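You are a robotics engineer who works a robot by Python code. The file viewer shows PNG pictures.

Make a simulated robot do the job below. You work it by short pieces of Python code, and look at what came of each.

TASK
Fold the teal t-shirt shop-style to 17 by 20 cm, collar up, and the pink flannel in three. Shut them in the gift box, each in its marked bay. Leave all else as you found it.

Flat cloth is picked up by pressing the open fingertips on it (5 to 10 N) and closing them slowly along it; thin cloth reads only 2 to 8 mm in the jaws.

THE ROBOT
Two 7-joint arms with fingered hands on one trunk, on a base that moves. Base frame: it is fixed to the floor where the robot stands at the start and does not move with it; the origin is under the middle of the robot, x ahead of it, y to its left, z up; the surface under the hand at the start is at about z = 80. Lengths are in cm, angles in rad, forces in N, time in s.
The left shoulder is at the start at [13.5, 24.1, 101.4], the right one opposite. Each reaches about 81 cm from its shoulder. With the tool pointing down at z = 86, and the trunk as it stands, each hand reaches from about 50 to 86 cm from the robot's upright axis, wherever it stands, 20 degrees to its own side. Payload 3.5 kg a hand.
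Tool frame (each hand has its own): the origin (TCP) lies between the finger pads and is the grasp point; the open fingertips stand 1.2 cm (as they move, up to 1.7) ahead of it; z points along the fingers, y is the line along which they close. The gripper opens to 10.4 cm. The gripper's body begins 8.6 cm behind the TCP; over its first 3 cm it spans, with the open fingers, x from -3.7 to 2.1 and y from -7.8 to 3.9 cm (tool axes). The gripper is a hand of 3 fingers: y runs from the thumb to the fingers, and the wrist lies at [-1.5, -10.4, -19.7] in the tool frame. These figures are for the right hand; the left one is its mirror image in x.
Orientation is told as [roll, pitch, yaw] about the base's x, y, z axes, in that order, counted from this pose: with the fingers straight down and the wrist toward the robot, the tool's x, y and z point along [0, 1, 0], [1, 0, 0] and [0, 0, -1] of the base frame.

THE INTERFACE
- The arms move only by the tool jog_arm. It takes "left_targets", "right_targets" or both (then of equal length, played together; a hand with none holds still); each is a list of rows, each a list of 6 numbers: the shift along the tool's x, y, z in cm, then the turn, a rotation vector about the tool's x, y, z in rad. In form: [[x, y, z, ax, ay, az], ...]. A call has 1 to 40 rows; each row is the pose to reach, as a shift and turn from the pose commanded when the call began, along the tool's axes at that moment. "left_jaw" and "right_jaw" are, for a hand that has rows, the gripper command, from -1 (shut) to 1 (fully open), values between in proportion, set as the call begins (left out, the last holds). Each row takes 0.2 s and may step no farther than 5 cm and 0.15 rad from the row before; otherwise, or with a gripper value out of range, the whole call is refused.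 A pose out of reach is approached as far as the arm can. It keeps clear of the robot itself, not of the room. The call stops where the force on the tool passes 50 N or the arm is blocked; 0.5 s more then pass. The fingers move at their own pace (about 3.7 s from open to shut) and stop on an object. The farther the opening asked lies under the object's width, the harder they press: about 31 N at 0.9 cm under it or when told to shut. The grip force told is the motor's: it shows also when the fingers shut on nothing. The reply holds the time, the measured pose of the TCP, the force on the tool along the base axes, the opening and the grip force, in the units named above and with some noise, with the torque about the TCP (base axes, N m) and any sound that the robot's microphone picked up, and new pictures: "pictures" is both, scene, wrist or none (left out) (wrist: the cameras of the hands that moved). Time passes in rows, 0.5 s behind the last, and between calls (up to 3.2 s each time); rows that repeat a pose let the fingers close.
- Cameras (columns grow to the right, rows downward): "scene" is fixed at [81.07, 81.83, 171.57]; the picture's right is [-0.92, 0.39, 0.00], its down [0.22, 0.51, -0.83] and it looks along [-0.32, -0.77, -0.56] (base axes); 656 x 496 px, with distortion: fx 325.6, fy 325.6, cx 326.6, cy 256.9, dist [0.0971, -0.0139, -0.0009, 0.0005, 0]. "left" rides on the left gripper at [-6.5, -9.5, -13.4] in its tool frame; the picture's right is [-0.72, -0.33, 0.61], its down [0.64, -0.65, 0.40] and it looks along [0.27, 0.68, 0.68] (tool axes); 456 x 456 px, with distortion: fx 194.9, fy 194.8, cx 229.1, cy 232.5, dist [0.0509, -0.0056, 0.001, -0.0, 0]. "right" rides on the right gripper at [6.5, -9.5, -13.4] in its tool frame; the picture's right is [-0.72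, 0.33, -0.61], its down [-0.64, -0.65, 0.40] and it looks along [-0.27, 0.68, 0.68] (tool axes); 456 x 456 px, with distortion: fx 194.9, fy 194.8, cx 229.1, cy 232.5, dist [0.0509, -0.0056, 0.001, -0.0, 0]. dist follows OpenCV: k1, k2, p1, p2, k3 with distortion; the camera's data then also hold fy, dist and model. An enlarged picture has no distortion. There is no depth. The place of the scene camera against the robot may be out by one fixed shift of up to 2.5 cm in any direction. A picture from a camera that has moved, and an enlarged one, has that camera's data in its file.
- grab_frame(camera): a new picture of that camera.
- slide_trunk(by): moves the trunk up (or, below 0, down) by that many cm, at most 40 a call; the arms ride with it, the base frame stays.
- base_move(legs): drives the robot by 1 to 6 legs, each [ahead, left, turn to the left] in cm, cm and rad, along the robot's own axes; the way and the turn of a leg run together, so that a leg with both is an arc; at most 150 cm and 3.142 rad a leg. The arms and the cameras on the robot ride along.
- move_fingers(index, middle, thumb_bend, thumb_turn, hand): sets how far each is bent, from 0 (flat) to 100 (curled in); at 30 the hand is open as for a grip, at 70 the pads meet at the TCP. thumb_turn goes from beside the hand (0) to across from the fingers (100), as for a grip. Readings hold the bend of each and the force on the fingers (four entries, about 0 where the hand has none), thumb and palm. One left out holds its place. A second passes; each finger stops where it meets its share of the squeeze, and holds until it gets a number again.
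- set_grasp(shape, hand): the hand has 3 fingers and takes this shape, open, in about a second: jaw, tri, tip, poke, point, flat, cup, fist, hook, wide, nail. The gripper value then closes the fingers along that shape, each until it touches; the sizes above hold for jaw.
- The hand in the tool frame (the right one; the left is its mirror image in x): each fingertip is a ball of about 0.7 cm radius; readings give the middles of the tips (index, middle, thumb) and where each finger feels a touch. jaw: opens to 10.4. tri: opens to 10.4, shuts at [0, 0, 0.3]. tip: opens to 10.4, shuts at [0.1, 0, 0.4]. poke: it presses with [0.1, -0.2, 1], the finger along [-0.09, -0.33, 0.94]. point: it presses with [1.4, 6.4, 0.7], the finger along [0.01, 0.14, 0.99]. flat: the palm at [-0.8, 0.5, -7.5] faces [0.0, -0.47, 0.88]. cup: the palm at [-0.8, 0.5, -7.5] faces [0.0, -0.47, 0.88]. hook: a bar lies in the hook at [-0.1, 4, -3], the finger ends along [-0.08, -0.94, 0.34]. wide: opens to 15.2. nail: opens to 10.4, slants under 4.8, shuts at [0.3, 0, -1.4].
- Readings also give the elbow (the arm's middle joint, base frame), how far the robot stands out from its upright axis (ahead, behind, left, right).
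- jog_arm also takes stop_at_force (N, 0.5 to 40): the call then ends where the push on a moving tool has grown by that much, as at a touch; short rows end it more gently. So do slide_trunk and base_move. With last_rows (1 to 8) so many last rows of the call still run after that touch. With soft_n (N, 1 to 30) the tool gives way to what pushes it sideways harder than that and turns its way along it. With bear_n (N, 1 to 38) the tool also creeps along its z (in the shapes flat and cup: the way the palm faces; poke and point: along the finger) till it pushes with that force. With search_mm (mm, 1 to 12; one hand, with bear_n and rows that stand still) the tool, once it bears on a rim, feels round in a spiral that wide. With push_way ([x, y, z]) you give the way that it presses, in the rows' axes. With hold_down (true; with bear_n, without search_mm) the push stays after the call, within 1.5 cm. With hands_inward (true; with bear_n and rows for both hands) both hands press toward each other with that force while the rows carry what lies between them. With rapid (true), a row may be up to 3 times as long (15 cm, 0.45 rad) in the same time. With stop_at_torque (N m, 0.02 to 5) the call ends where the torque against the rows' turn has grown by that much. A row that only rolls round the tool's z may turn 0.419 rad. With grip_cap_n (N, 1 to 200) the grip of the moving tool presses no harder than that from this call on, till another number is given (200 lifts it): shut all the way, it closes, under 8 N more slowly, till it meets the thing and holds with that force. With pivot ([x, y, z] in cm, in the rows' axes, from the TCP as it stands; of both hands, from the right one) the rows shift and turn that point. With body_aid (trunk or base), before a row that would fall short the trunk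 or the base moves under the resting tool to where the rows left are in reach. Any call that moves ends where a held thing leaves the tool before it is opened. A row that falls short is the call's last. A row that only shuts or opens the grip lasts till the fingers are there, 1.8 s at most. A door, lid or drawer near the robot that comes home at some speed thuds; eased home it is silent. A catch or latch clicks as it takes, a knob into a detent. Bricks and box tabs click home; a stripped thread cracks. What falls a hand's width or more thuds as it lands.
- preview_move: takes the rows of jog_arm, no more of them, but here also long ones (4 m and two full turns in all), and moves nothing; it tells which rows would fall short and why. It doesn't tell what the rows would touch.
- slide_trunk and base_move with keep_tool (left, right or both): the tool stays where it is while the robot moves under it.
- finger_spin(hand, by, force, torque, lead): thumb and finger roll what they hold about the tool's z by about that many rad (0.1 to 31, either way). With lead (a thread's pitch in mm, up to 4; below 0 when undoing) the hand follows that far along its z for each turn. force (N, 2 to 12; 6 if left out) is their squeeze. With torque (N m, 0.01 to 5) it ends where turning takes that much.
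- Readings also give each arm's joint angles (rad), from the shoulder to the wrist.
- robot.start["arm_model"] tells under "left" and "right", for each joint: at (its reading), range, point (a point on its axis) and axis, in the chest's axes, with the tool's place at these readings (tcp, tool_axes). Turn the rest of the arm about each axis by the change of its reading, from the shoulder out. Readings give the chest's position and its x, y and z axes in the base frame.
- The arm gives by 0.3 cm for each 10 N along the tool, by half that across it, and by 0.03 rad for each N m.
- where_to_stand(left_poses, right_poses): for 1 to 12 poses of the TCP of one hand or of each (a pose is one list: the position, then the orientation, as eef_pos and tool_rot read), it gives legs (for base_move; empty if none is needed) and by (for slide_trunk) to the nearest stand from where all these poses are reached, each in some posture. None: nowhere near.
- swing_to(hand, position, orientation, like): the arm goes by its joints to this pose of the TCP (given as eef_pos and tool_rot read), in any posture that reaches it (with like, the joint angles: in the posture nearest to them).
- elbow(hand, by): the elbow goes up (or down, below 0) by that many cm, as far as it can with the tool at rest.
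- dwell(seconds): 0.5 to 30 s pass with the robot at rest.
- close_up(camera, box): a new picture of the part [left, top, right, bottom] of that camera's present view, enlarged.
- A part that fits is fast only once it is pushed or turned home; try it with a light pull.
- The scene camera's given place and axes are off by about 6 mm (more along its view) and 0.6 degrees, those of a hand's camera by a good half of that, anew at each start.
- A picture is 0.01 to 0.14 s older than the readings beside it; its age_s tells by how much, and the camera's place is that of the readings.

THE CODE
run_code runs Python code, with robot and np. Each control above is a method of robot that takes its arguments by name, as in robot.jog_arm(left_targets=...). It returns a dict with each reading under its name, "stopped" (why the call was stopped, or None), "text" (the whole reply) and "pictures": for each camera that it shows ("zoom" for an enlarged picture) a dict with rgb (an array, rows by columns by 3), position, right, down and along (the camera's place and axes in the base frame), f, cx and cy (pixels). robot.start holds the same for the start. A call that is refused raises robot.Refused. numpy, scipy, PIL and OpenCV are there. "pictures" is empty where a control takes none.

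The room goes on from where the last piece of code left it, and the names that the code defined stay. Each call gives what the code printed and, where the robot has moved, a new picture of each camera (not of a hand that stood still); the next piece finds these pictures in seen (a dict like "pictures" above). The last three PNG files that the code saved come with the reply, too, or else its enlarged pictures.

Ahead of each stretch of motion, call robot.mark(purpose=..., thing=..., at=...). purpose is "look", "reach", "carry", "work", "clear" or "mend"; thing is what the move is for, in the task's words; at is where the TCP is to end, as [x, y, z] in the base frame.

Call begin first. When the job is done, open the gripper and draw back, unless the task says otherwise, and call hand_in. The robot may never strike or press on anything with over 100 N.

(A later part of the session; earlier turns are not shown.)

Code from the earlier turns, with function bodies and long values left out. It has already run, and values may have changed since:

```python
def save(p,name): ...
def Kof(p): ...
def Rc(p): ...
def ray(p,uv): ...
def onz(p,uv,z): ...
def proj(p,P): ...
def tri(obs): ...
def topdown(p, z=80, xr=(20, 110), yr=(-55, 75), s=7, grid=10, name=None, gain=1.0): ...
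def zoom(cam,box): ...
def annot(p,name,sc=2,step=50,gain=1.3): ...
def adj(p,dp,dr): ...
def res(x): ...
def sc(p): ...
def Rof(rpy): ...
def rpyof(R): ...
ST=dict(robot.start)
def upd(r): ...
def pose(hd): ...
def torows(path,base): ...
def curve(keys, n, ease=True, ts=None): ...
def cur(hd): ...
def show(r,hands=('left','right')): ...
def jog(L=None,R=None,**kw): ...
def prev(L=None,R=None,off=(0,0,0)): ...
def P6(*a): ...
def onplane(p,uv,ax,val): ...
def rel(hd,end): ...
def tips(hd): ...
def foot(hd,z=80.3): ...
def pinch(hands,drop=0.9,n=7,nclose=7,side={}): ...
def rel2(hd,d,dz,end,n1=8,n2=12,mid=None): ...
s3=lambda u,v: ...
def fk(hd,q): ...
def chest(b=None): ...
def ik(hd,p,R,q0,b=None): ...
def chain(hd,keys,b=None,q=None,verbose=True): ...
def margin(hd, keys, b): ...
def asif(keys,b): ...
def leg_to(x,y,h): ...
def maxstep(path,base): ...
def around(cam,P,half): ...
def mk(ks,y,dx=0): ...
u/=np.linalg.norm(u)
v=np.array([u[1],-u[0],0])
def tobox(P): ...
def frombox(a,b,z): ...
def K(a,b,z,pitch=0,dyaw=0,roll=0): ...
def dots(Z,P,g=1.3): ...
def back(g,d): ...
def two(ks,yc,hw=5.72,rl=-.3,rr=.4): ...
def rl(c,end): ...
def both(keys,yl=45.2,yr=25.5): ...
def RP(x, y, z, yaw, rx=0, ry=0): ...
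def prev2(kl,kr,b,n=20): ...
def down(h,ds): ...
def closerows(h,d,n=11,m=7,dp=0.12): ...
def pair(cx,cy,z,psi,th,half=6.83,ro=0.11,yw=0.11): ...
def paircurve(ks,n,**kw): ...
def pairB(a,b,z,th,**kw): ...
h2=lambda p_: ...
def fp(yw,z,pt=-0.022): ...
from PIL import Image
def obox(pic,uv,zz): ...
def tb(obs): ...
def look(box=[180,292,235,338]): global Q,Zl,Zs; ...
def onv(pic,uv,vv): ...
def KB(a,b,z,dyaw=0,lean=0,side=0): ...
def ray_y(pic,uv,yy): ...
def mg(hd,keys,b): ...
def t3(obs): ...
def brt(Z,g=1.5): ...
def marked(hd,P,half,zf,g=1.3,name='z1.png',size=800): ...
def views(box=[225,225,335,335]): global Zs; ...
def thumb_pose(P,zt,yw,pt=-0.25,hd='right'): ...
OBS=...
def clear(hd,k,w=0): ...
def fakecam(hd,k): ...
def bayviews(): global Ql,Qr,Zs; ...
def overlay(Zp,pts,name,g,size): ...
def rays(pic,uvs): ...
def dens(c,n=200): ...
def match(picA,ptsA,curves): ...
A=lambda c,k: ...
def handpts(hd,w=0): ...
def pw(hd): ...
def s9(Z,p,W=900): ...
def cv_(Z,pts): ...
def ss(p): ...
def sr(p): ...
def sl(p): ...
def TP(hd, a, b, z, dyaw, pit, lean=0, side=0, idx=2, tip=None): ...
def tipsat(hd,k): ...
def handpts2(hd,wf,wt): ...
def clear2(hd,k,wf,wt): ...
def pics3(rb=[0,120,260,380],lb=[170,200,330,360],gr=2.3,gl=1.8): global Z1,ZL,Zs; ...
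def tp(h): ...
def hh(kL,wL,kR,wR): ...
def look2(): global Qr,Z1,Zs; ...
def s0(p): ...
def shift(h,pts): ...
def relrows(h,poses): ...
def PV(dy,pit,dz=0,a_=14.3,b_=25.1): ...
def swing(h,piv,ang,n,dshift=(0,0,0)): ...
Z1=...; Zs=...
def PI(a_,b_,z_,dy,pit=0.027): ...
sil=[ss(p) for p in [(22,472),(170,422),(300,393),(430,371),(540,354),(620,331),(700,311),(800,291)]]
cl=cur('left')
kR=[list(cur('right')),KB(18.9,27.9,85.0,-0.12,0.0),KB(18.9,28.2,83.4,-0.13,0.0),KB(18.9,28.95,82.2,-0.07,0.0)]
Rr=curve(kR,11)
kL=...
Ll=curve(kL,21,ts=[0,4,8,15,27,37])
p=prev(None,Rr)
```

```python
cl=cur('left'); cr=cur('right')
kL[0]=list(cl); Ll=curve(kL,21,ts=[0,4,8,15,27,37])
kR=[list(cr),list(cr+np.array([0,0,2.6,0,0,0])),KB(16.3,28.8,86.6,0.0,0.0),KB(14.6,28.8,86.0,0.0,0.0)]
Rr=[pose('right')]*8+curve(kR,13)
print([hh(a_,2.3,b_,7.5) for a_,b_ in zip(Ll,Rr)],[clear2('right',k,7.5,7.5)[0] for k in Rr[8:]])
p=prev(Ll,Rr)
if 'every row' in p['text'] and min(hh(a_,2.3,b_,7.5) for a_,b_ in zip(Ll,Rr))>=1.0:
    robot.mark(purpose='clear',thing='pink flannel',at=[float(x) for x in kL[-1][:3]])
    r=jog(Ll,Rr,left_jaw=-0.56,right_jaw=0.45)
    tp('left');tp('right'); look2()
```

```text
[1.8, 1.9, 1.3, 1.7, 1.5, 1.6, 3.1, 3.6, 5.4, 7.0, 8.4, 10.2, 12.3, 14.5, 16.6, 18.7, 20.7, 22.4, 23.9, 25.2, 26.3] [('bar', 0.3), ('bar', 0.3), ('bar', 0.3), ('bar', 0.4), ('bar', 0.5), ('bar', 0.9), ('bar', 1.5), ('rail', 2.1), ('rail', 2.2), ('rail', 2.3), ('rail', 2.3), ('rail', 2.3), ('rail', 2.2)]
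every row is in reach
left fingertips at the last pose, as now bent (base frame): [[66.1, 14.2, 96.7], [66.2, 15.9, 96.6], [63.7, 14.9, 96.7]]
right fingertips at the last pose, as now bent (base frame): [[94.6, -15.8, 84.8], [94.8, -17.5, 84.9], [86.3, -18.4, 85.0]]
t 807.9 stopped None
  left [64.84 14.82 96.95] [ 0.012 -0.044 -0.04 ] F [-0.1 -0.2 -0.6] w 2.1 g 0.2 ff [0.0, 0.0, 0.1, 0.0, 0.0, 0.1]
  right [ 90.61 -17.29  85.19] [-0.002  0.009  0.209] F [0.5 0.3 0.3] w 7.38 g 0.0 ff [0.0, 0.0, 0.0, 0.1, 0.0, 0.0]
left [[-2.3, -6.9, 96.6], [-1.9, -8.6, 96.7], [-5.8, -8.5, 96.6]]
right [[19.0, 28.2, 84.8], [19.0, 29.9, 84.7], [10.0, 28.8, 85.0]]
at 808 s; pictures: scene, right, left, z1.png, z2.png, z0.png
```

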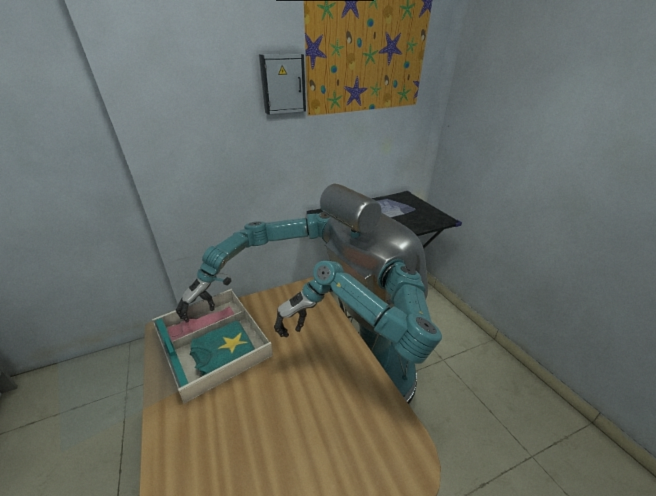

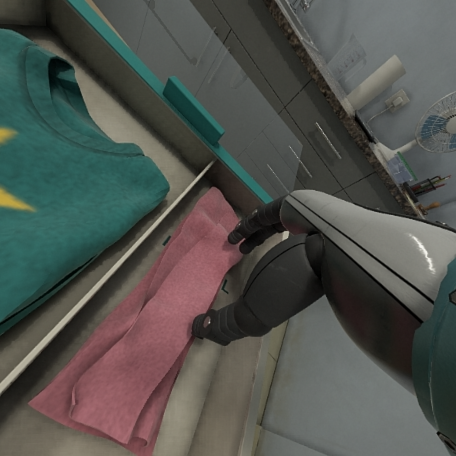

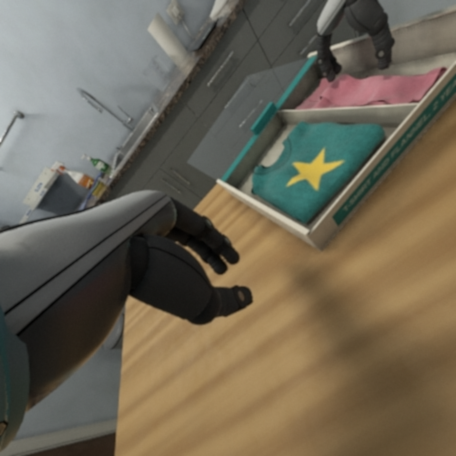

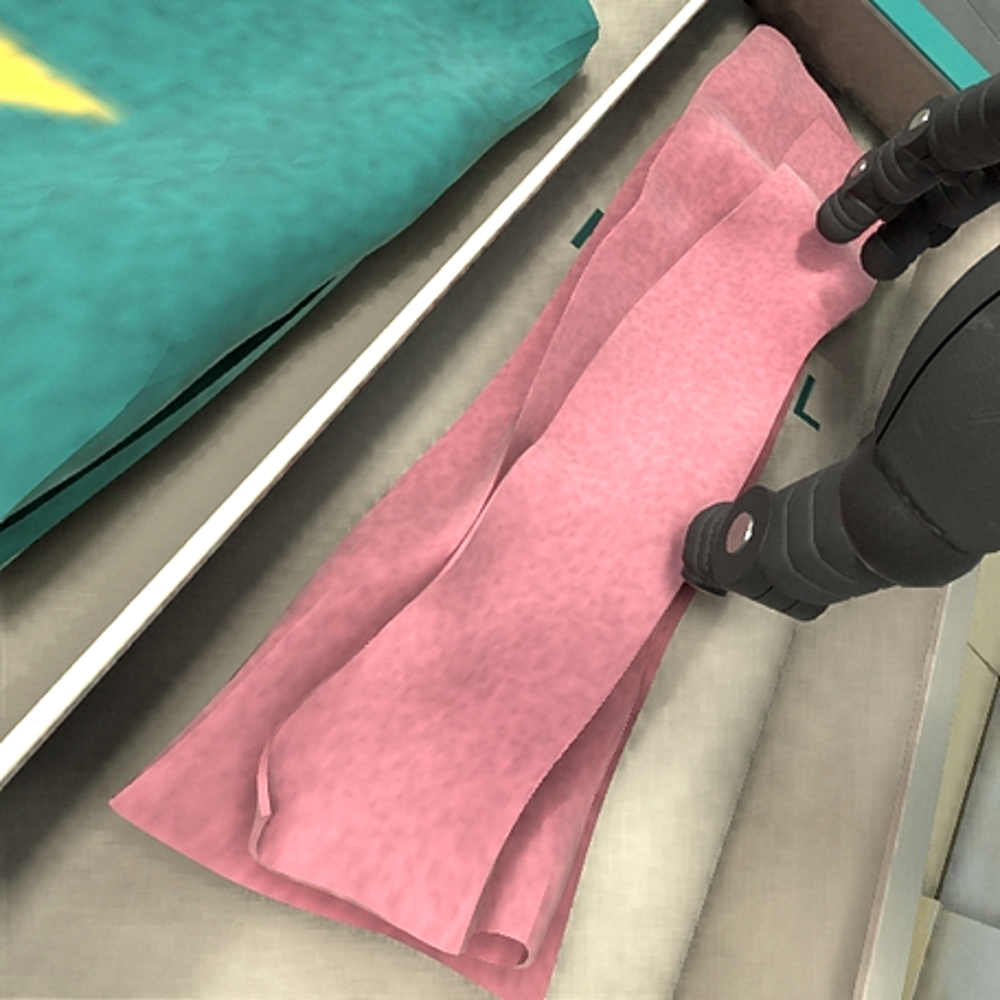

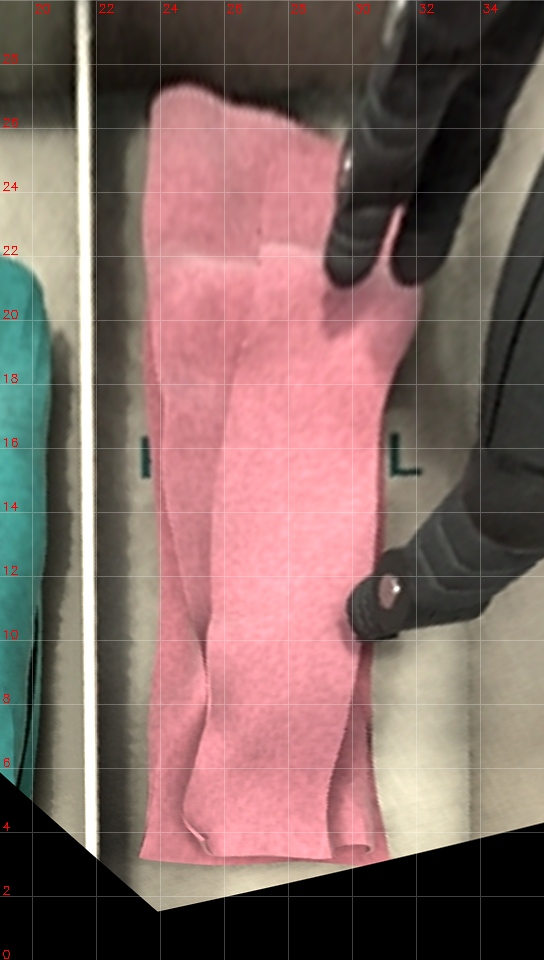

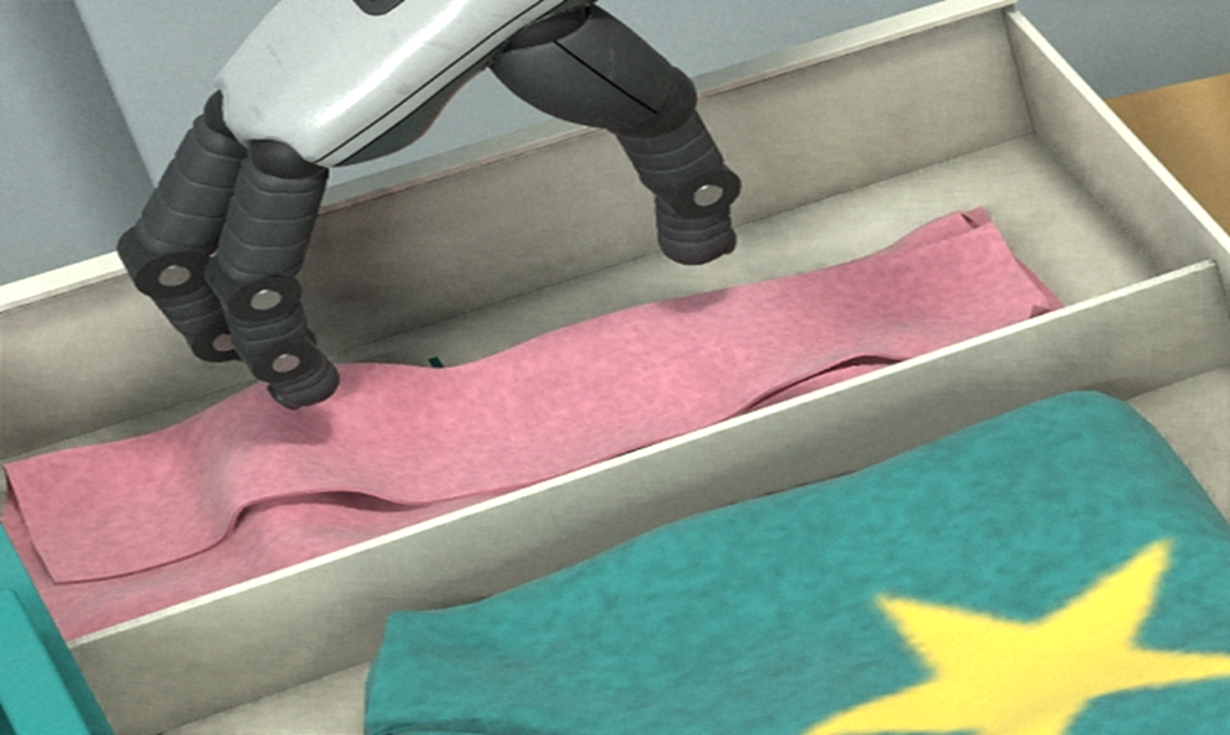

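```python
print(cur('right'), cur('left'))
look2()
```

```text
[ 90.61  -17.29   85.19   -0.002   0.009   0.209] [64.84  14.82  96.95   0.012 -0.044 -0.04 ]
at 808 s; pictures: z1.png, z2.png, z0.png
```

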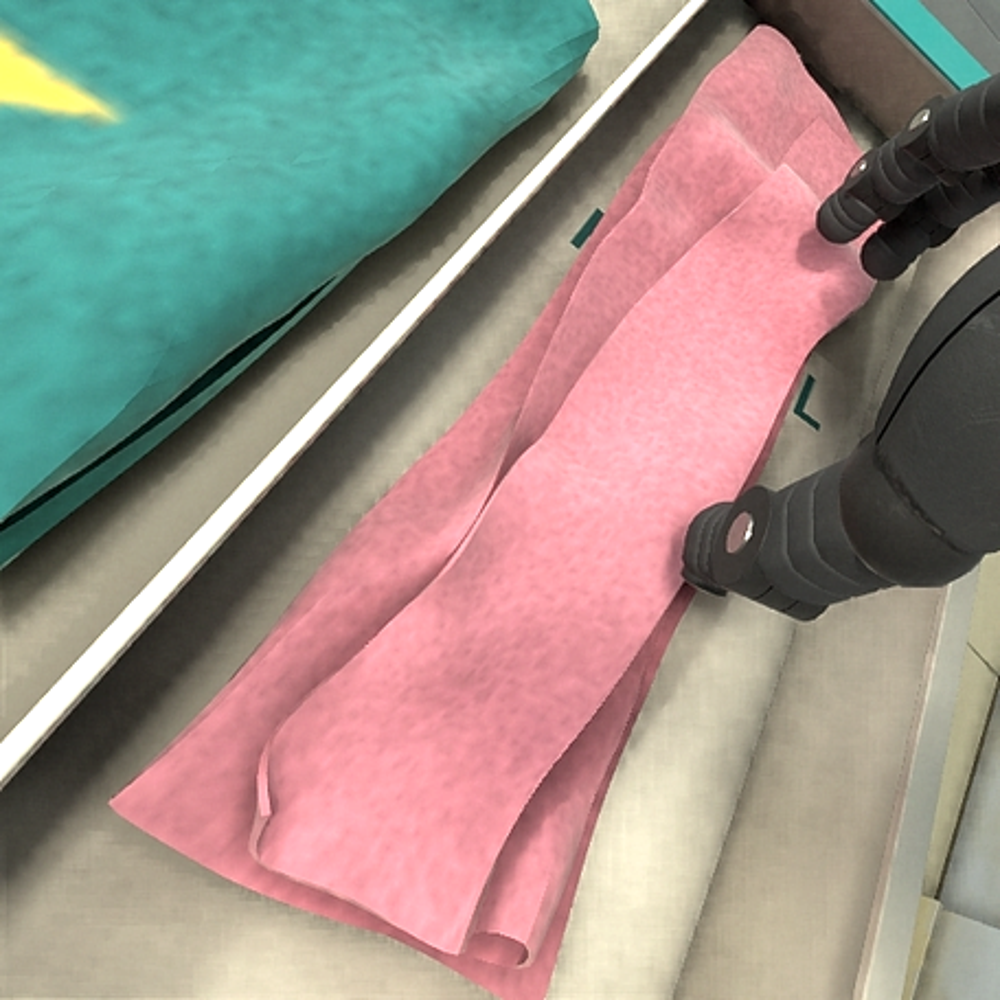

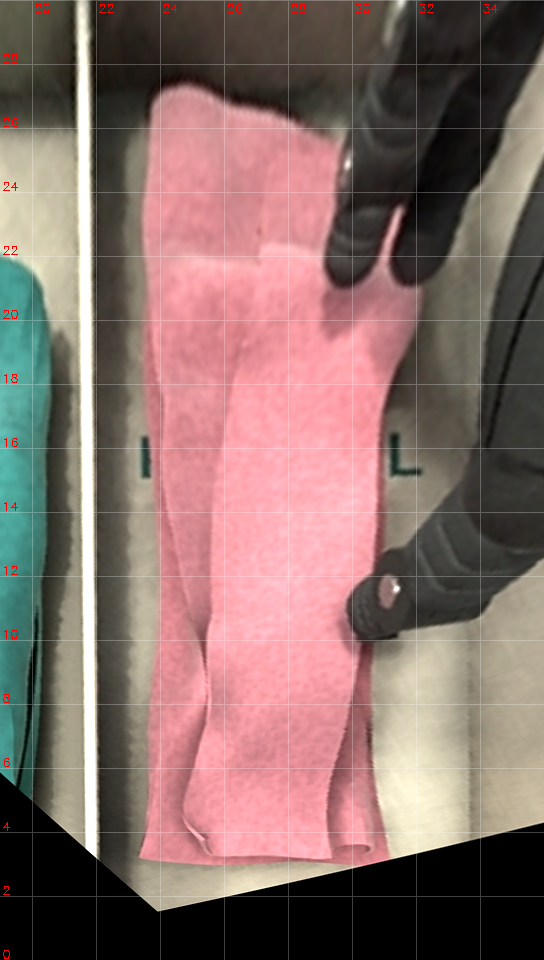

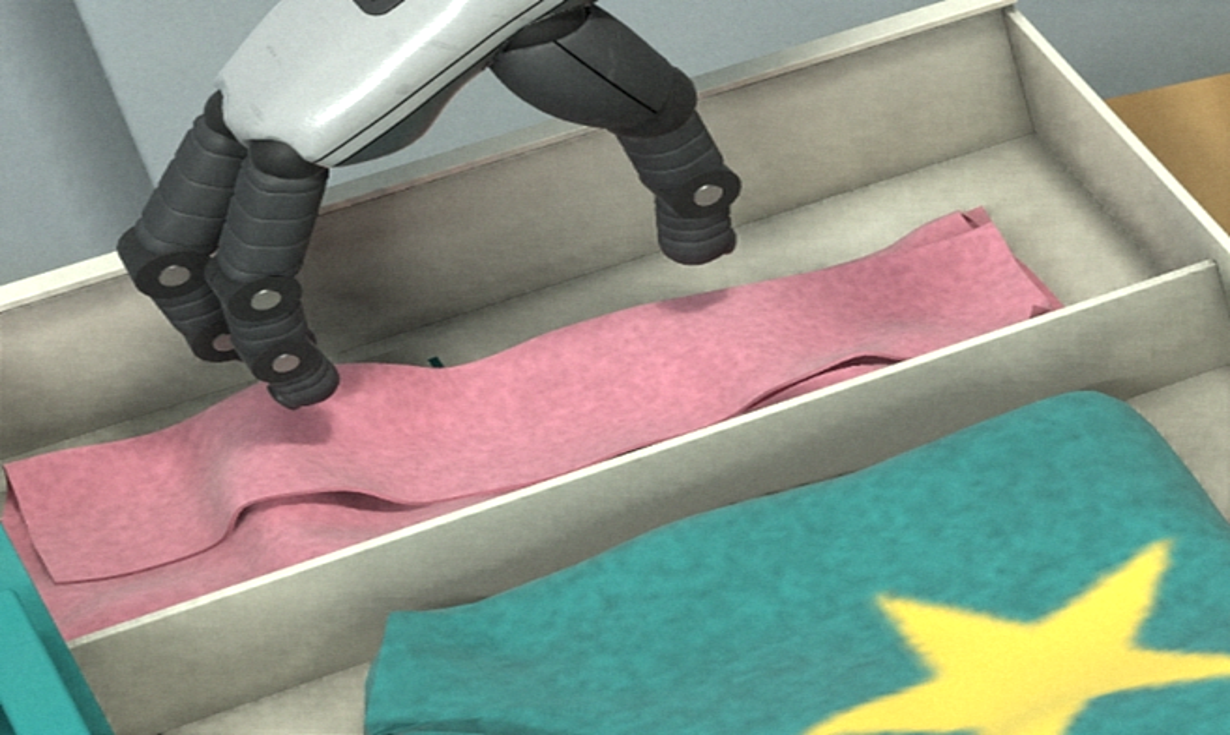

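```python
print(ST['right_fingertips'], ST.get('right_opening'))
t=np.array(ST['right_fingertips'][2]); t[1]-=0.2
k1=TP('right',7.2,28.0,84.0,0,-0.12,tip=t)
k2=TP('right',5.9,27.8,82.0,0,-0.15,tip=t)
print(np.round(k2,3), tobox(k2[:3]), clear('right',k2,7.8))
k3=TP('right',4.5,27.8,81.3,0,-0.15,tip=t); print(clear('right',k3,7.8))
print(tipsat('right',k2))
Rr=curve([cur('right'),k1,k2],7)
p=prev(None,Rr); print(p['text'][:200])
```

```text
[[0.6, 4.46, 0.39], [-1.09, 4.49, 0.46], [0.02, -4.51, 0.27]] None
[ 86.485 -17.138  82.971   0.     -0.15    0.21 ] [10.517 27.82  82.971] ('rail', 3.1, 81.3)
('front', 2.5, 80.6)
[[15.0, 27.2, 83.3], [15.0, 28.9, 83.2], [6.1, 27.8, 82.0]]
every row is in reach
right fingertips at the last pose, as now bent (base frame): [[90.7, -15.6, 83.3], [91.1, -17.2, 83.3], [82.1, -18.0, 82.0]]
every row is in reach
right fingertips at the last pose, as now bent (base frame): [[90.7, -15.6, 83.3], [91.1, -17.2, 83.3], [82.1, -18.0, 82.0]]
at 808 s; pictures: scene
```

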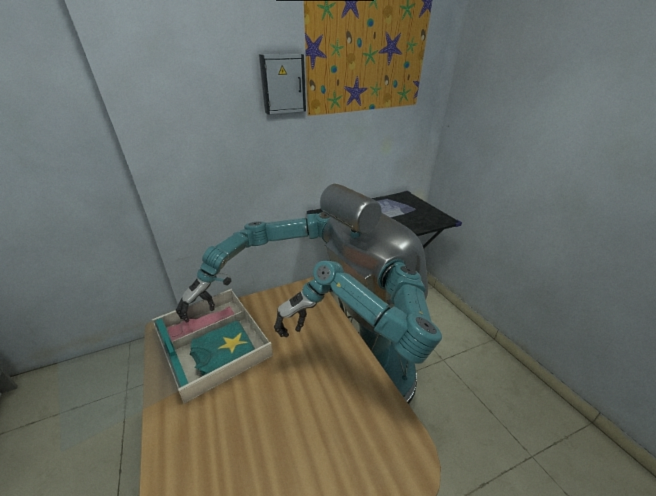

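```python
k1=TP('right',7.2,28.0,84.0,0,-0.16,tip=t)
k2=TP('right',5.9,27.8,82.1,0,-0.22,tip=t)
k3=TP('right',4.5,27.8,81.3,0,-0.22,tip=t); print(clear('right',k3,7.8), tipsat('right',k3))
Rr=curve([cur('right'),k1,k2],7)
robot.mark(purpose='reach',thing='pink flannel',at=list(k2[:3]))
r=jog(None,Rr,right_jaw=0.5)
print(tips('right'))
look2()
```

```text
('front', 2.1, 80.6) [[13.5, 27.2, 83.2], [13.5, 28.9, 83.1], [4.7, 27.8, 81.3]]
t 809.7 stopped None
  right [ 86.44 -17.11  83.4 ] [ 0.002 -0.216  0.209] F [-0.6  0.2  0.1] w 7.7 g 0.0 ff [0.0, 0.0, 0.0, 0.0, 0.0, 0.0]
[[ 90.658 -15.601  83.976]
 [ 91.111 -17.233  84.016]
 [ 81.941 -18.125  82.163]]
at 810 s; pictures: scene, right, z1.png, z2.png, z0.png
```

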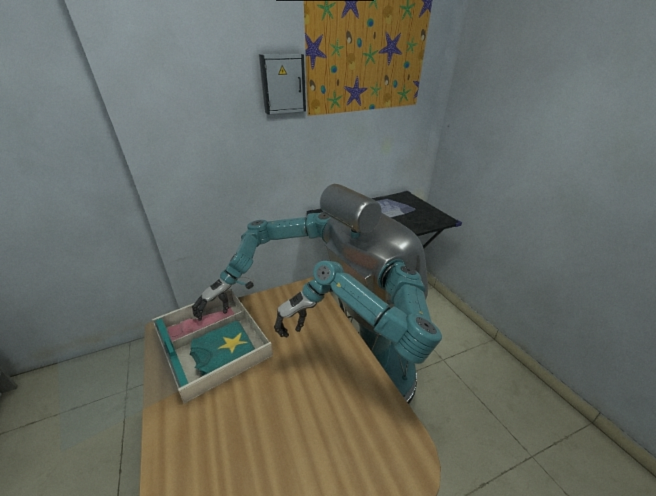

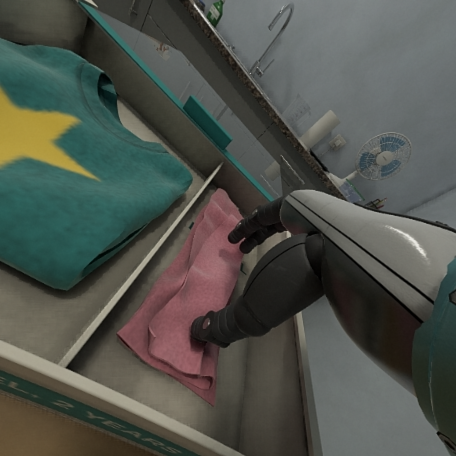

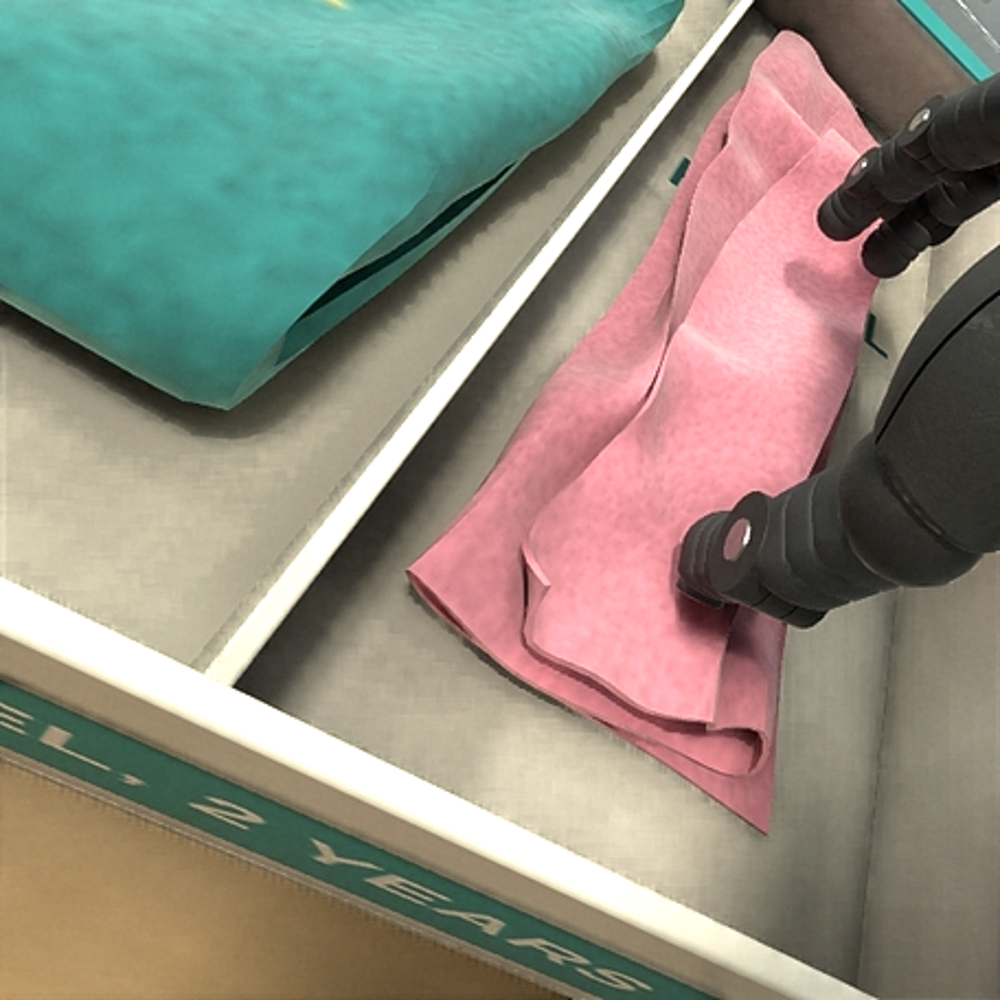

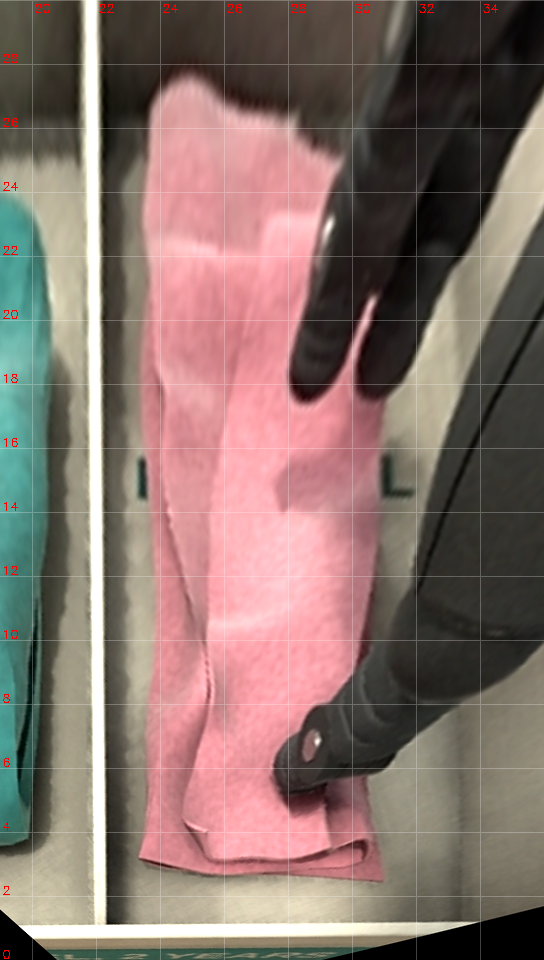

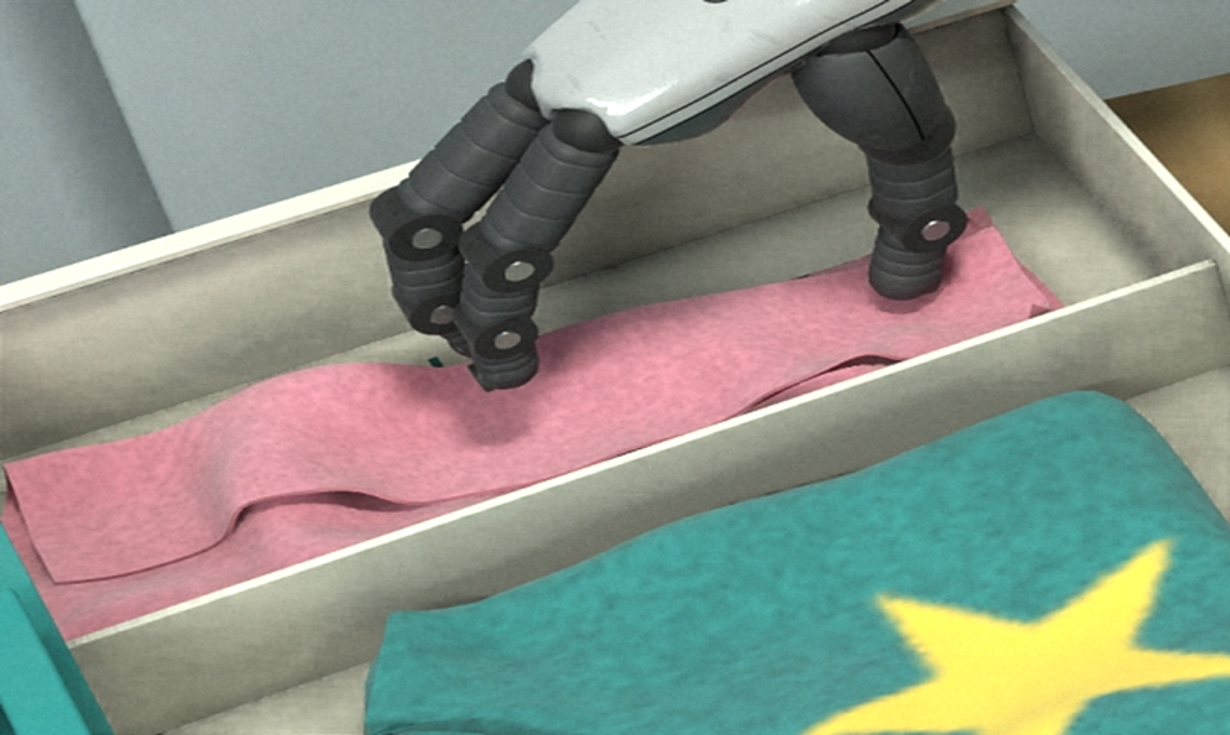

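```python
robot.mark(purpose='work',thing='pink flannel',at=list(frombox(9.2,27.8,82.7)))
pts=[(0,0,0)]*5+[(-0.2,0,0),(-0.5,0,0),(-0.8,0,0),(-1.05,0,0),(-1.2,0,0)]
r=upd(robot.jog_arm(right_targets=shift('right',pts),bear_n=5,push_way=pw('right'))); show(r,['right'])
print([np.round(tobox(x),1) for x in tips('right')])
look2()
```

```text
t 812.3 stopped None
  right [ 85.27 -17.27  82.83] [-0.002 -0.222  0.211] F [2.3 0.2 6.4] w 7.84 g 0.1 ff [0.0, 0.1, 0.1, 0.0, 0.1, 0.0]
[array([13.7, 27.1, 83.4]), array([13.8, 28.8, 83.5]), array([ 4.7, 27.8, 81.6])]
at 812 s; pictures: scene, right, z1.png, z2.png, z0.png
```

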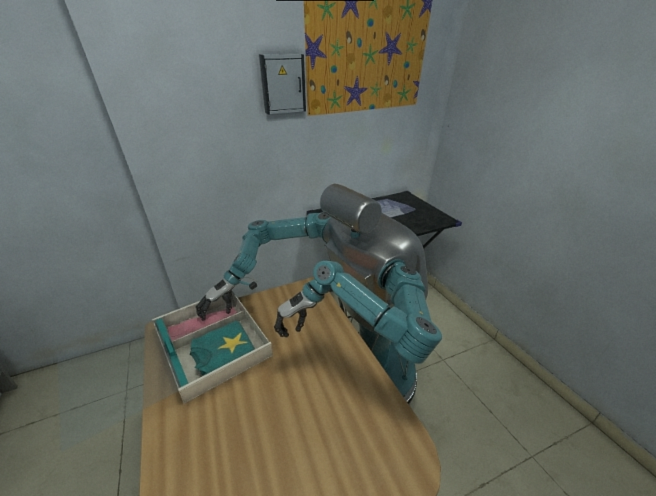

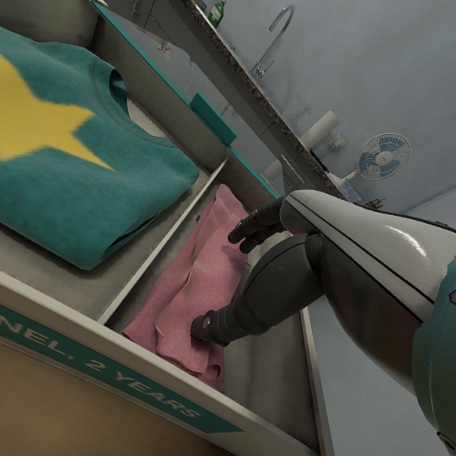

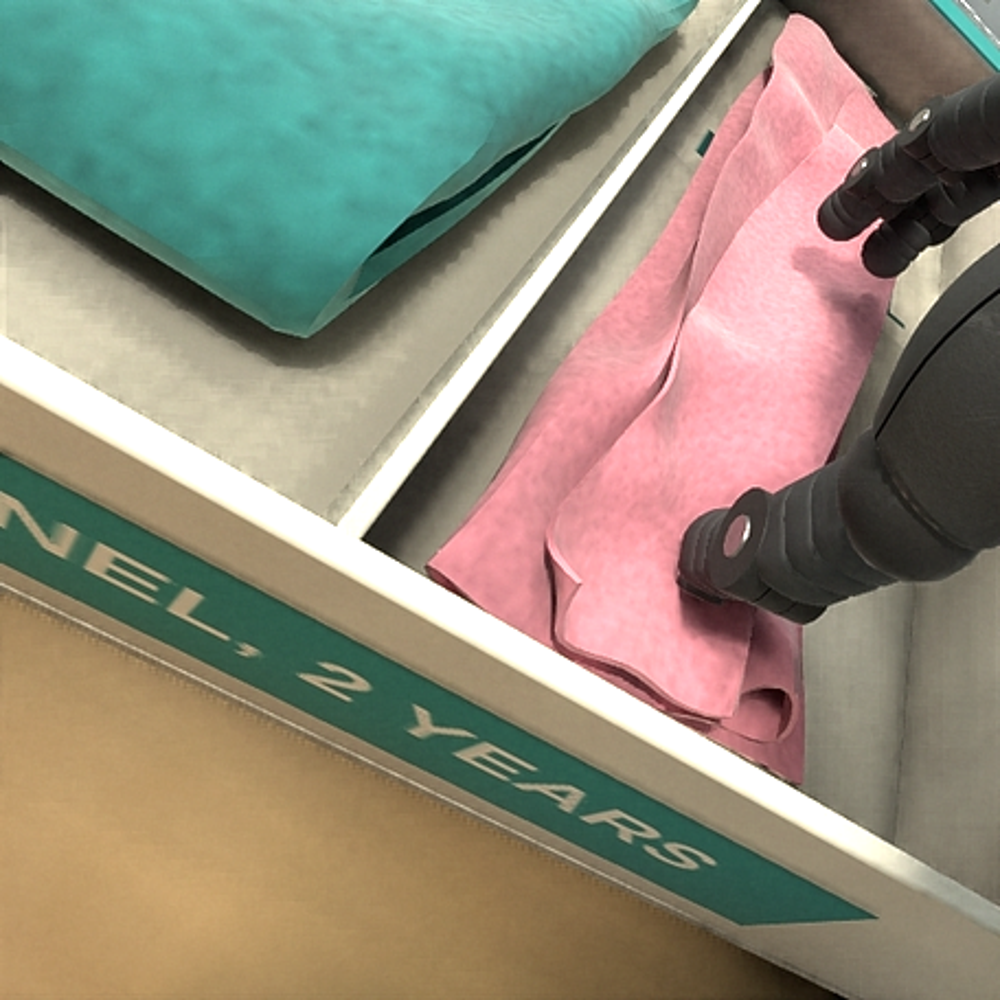

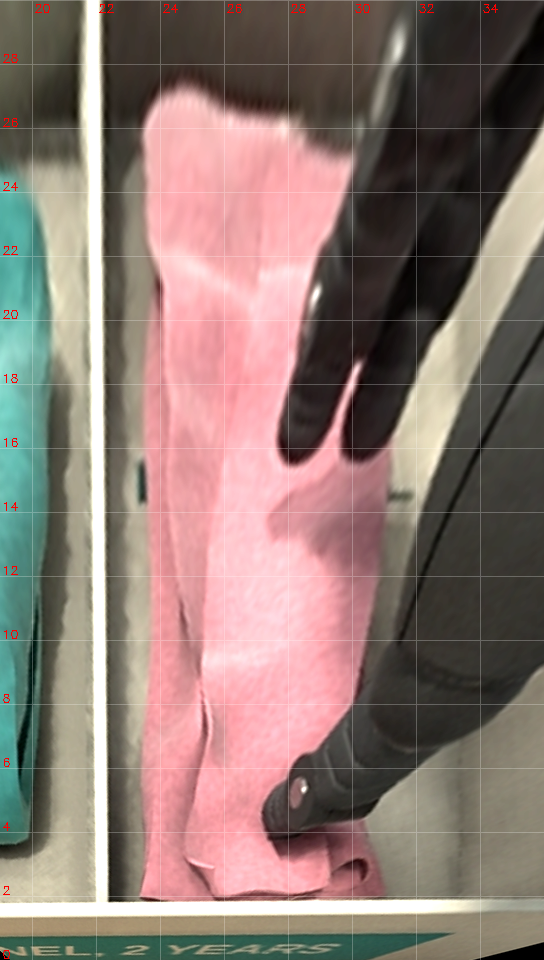

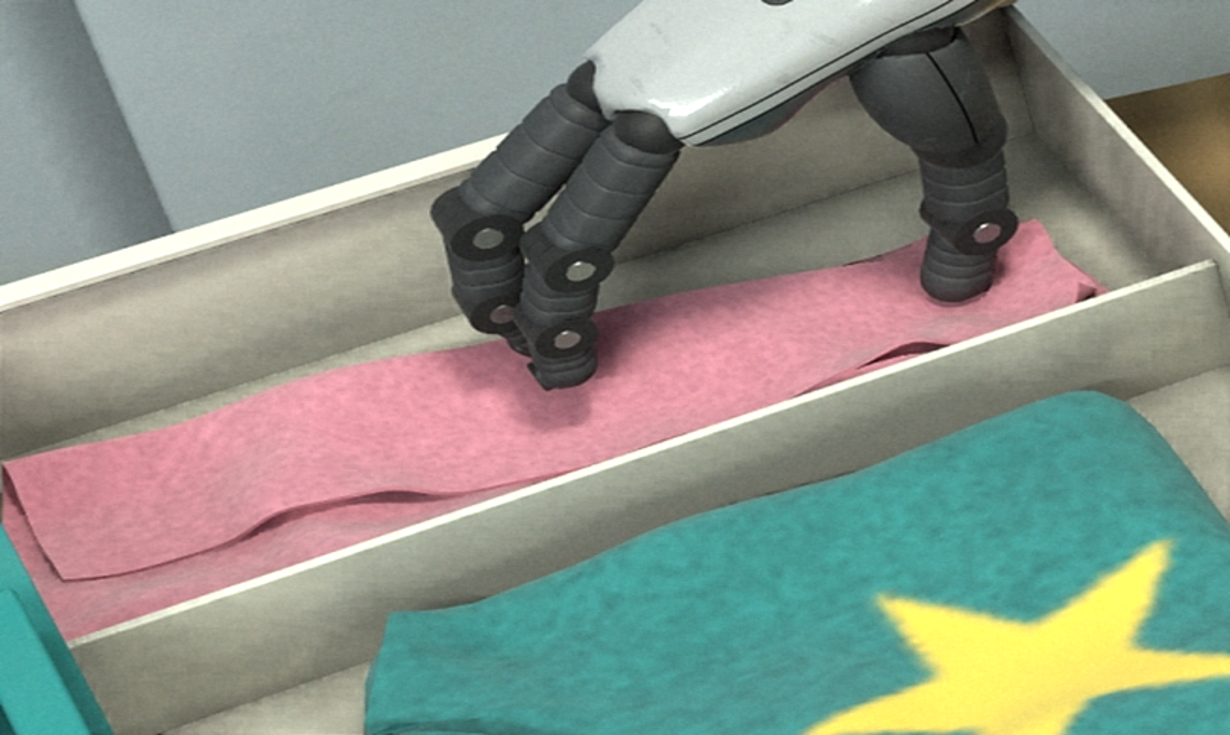

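```python
for pit in (-0.15,-0.25):
    keys=[cur('right'),K(11,27,87,-0.22),K(20,20,92,pit),K(26.7,17.2,90,pit),K(26.7,17.2,87.0,pit)]
    Rr=curve(keys,16)+[K(a,17.2,87.0,pit) for a in np.linspace(24,1.1,10)]
    p=prev(None,Rr); print(pit,p['text'][:300])
print(OBS)
Zs=sc(zoom('scene',[140,285,280,405])); Image.fromarray(brt(Zs,1.5)).resize((1120,960),Image.BICUBIC).save('z0.png')
Ql=robot.grab_frame(camera='left')['pictures']['left']; Image.fromarray(brt(Ql,1.3)).resize((912,912),Image.BICUBIC).save('left.png')
```

```text
Traceback (most recent call last):
  File "code365", line 4, in <module>
    p=prev(None,Rr); print(pit,p['text'][:300])
  File "code8", line 38, in prev
    if R is not None: kw['right_targets']=torows([(p-off,Q) for p,Q in R],pose('right'))
                                                                ^^^
ValueError: too many values to unpack (expected 2)
at 812 s; pictures: none, as the robot has not moved
```

```python
def PQ(k): return (np.array(k[:3]),Rof(k[3:]))
for pit in (-0.15,-0.25):
    keys=[cur('right'),K(11,27,87,-0.22),K(20,20,92,pit),K(26.7,17.2,90,pit),K(26.7,17.2,87.0,pit)]
    Rr=list(curve(keys,16))+[PQ(K(a,17.2,87.0,pit)) for a in np.linspace(24,1.1,10)]
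    p=prev(None,Rr); print(pit,p['text'][:300])
print(OBS)
Zs=sc(zoom('scene',[140,285,280,405])); Image.fromarray(brt(Zs,1.5)).resize((1120,960),Image.BICUBIC).save('z0.png')
Ql=robot.grab_frame(camera='left')['pictures']['left']; Image.fromarray(brt(Ql,1.3)).resize((912,912),Image.BICUBIC).save('left.png')
```

```text
right hand would fall short: row 12, 13, 14, 15, 16 (row 12: the arm is stretched; short by 0.7 cm and 0.0 rad; another posture of the arm reaches the last pose; with body_aid the robot looks for a place from which the rows are in reach)
right fingertips at the last pose, as now bent (base frame): [[79.3, -7.3, 87.1], [79.7, -8.9, 87.1], [70.5, -9.8, 85.8]]
-0.15 right hand would fall short: row 12, 13, 14, 15, 16 (row 12: the arm is stretched; short by 0.7 cm and 0.0 rad; another posture of the arm reaches the last pose; with body_aid the robot looks for a place from which the rows are in reach)
right fingertips at the last pose, as now bent (base frame): [
right hand would fall short: row 14, 15 (row 14: the arm is stretched; short by 0.7 cm and 0.0 rad; another posture of the arm reaches the last pose; with body_aid the robot looks for a place from which the rows are in reach)
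right fingertips at the last pose, as now bent (base frame): [[79.2, -7.3, 87.5], [79.7, -8.9, 87.5], [70.6, -9.7, 85.3]]
-0.25 right hand would fall short: row 14, 15 (row 14: the arm is stretched; short by 0.7 cm and 0.0 rad; another posture of the arm reaches the last pose; with body_aid the robot looks for a place from which the rows are in reach)
right fingertips at the last pose, as now bent (base frame): [[79.2, -7.3,
{'front': ([0, 0, 80], [0.5, 34.2, 85.3]), 'right': ([0, 33.7, 80], [28.7, 34.2, 86.25]), 'rail': ([0, 33.1, 85.0], [28.7, 34.2, 86.25]), 'div': ([0, 21.5, 80], [28.7, 21.9, 84.2]), 'bar': ([25.7, 0.5, 85.2], [55, 33.7, 86.0]), 'handle': ([26, 13.7, 86], [27.5, 20.7, 87.3]), 'shirt': ([3.5, 1.8, 80], [22.8, 20.2, 83.4])}
at 812 s; pictures: scene, z0.png, left.png
```

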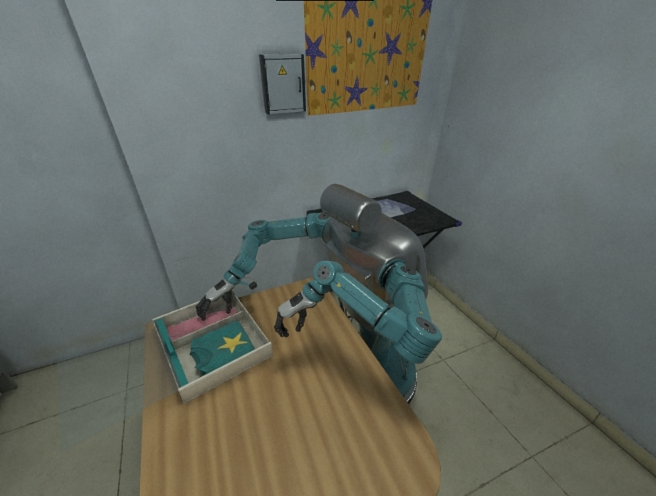

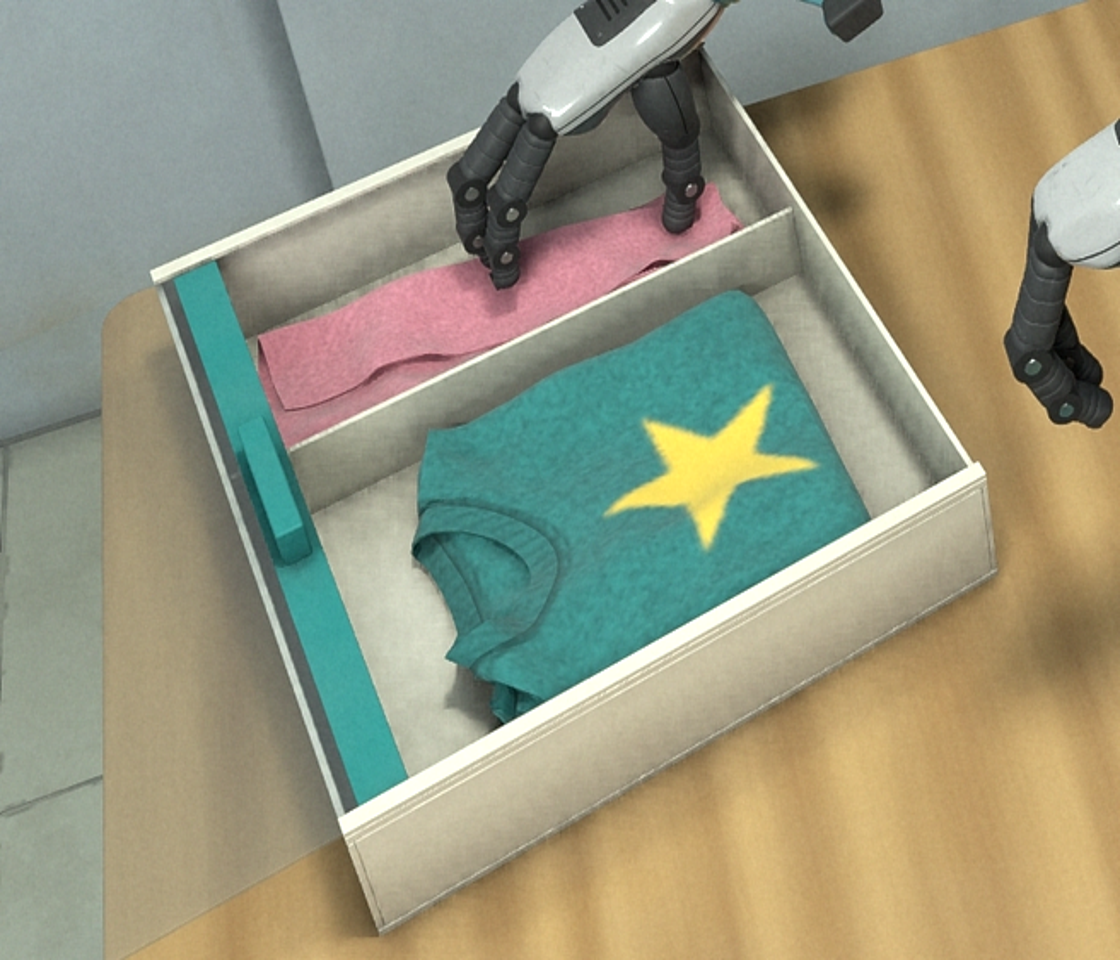

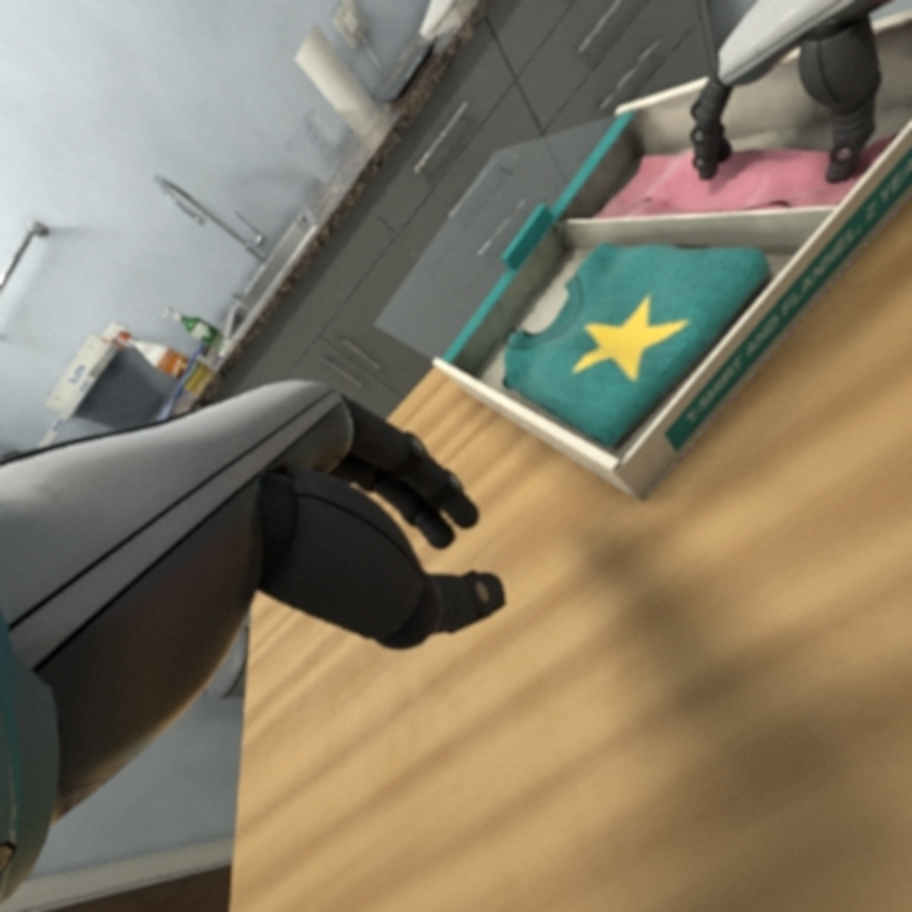

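```python
c=cur('right'); b=tobox(c[:3]); print(b)
keys=[c,K(b[0],b[1],b[2]+2.2,-0.22),K(b[0]+1.5,b[1]-0.3,b[2]+5.0,-0.2),K(15,25.5,90,-0.2)]
Rr=curve(keys,8)
robot.mark(purpose='clear',thing='pink flannel',at=list(keys[-1][:3]))
r=jog(None,Rr)
look2()
```

```text
[ 9.301 27.695 82.83 ]
t 814.4 stopped None
  right [ 90.33 -14.02  89.74] [ 0.002 -0.201  0.211] F [-0.5 -0.2 -0.4] w 7.73 g 0.0 ff [0.0, 0.1, 0.2, 0.0, 0.0, 0.0]
at 814 s; pictures: scene, right, z1.png, z2.png, z0.png
```

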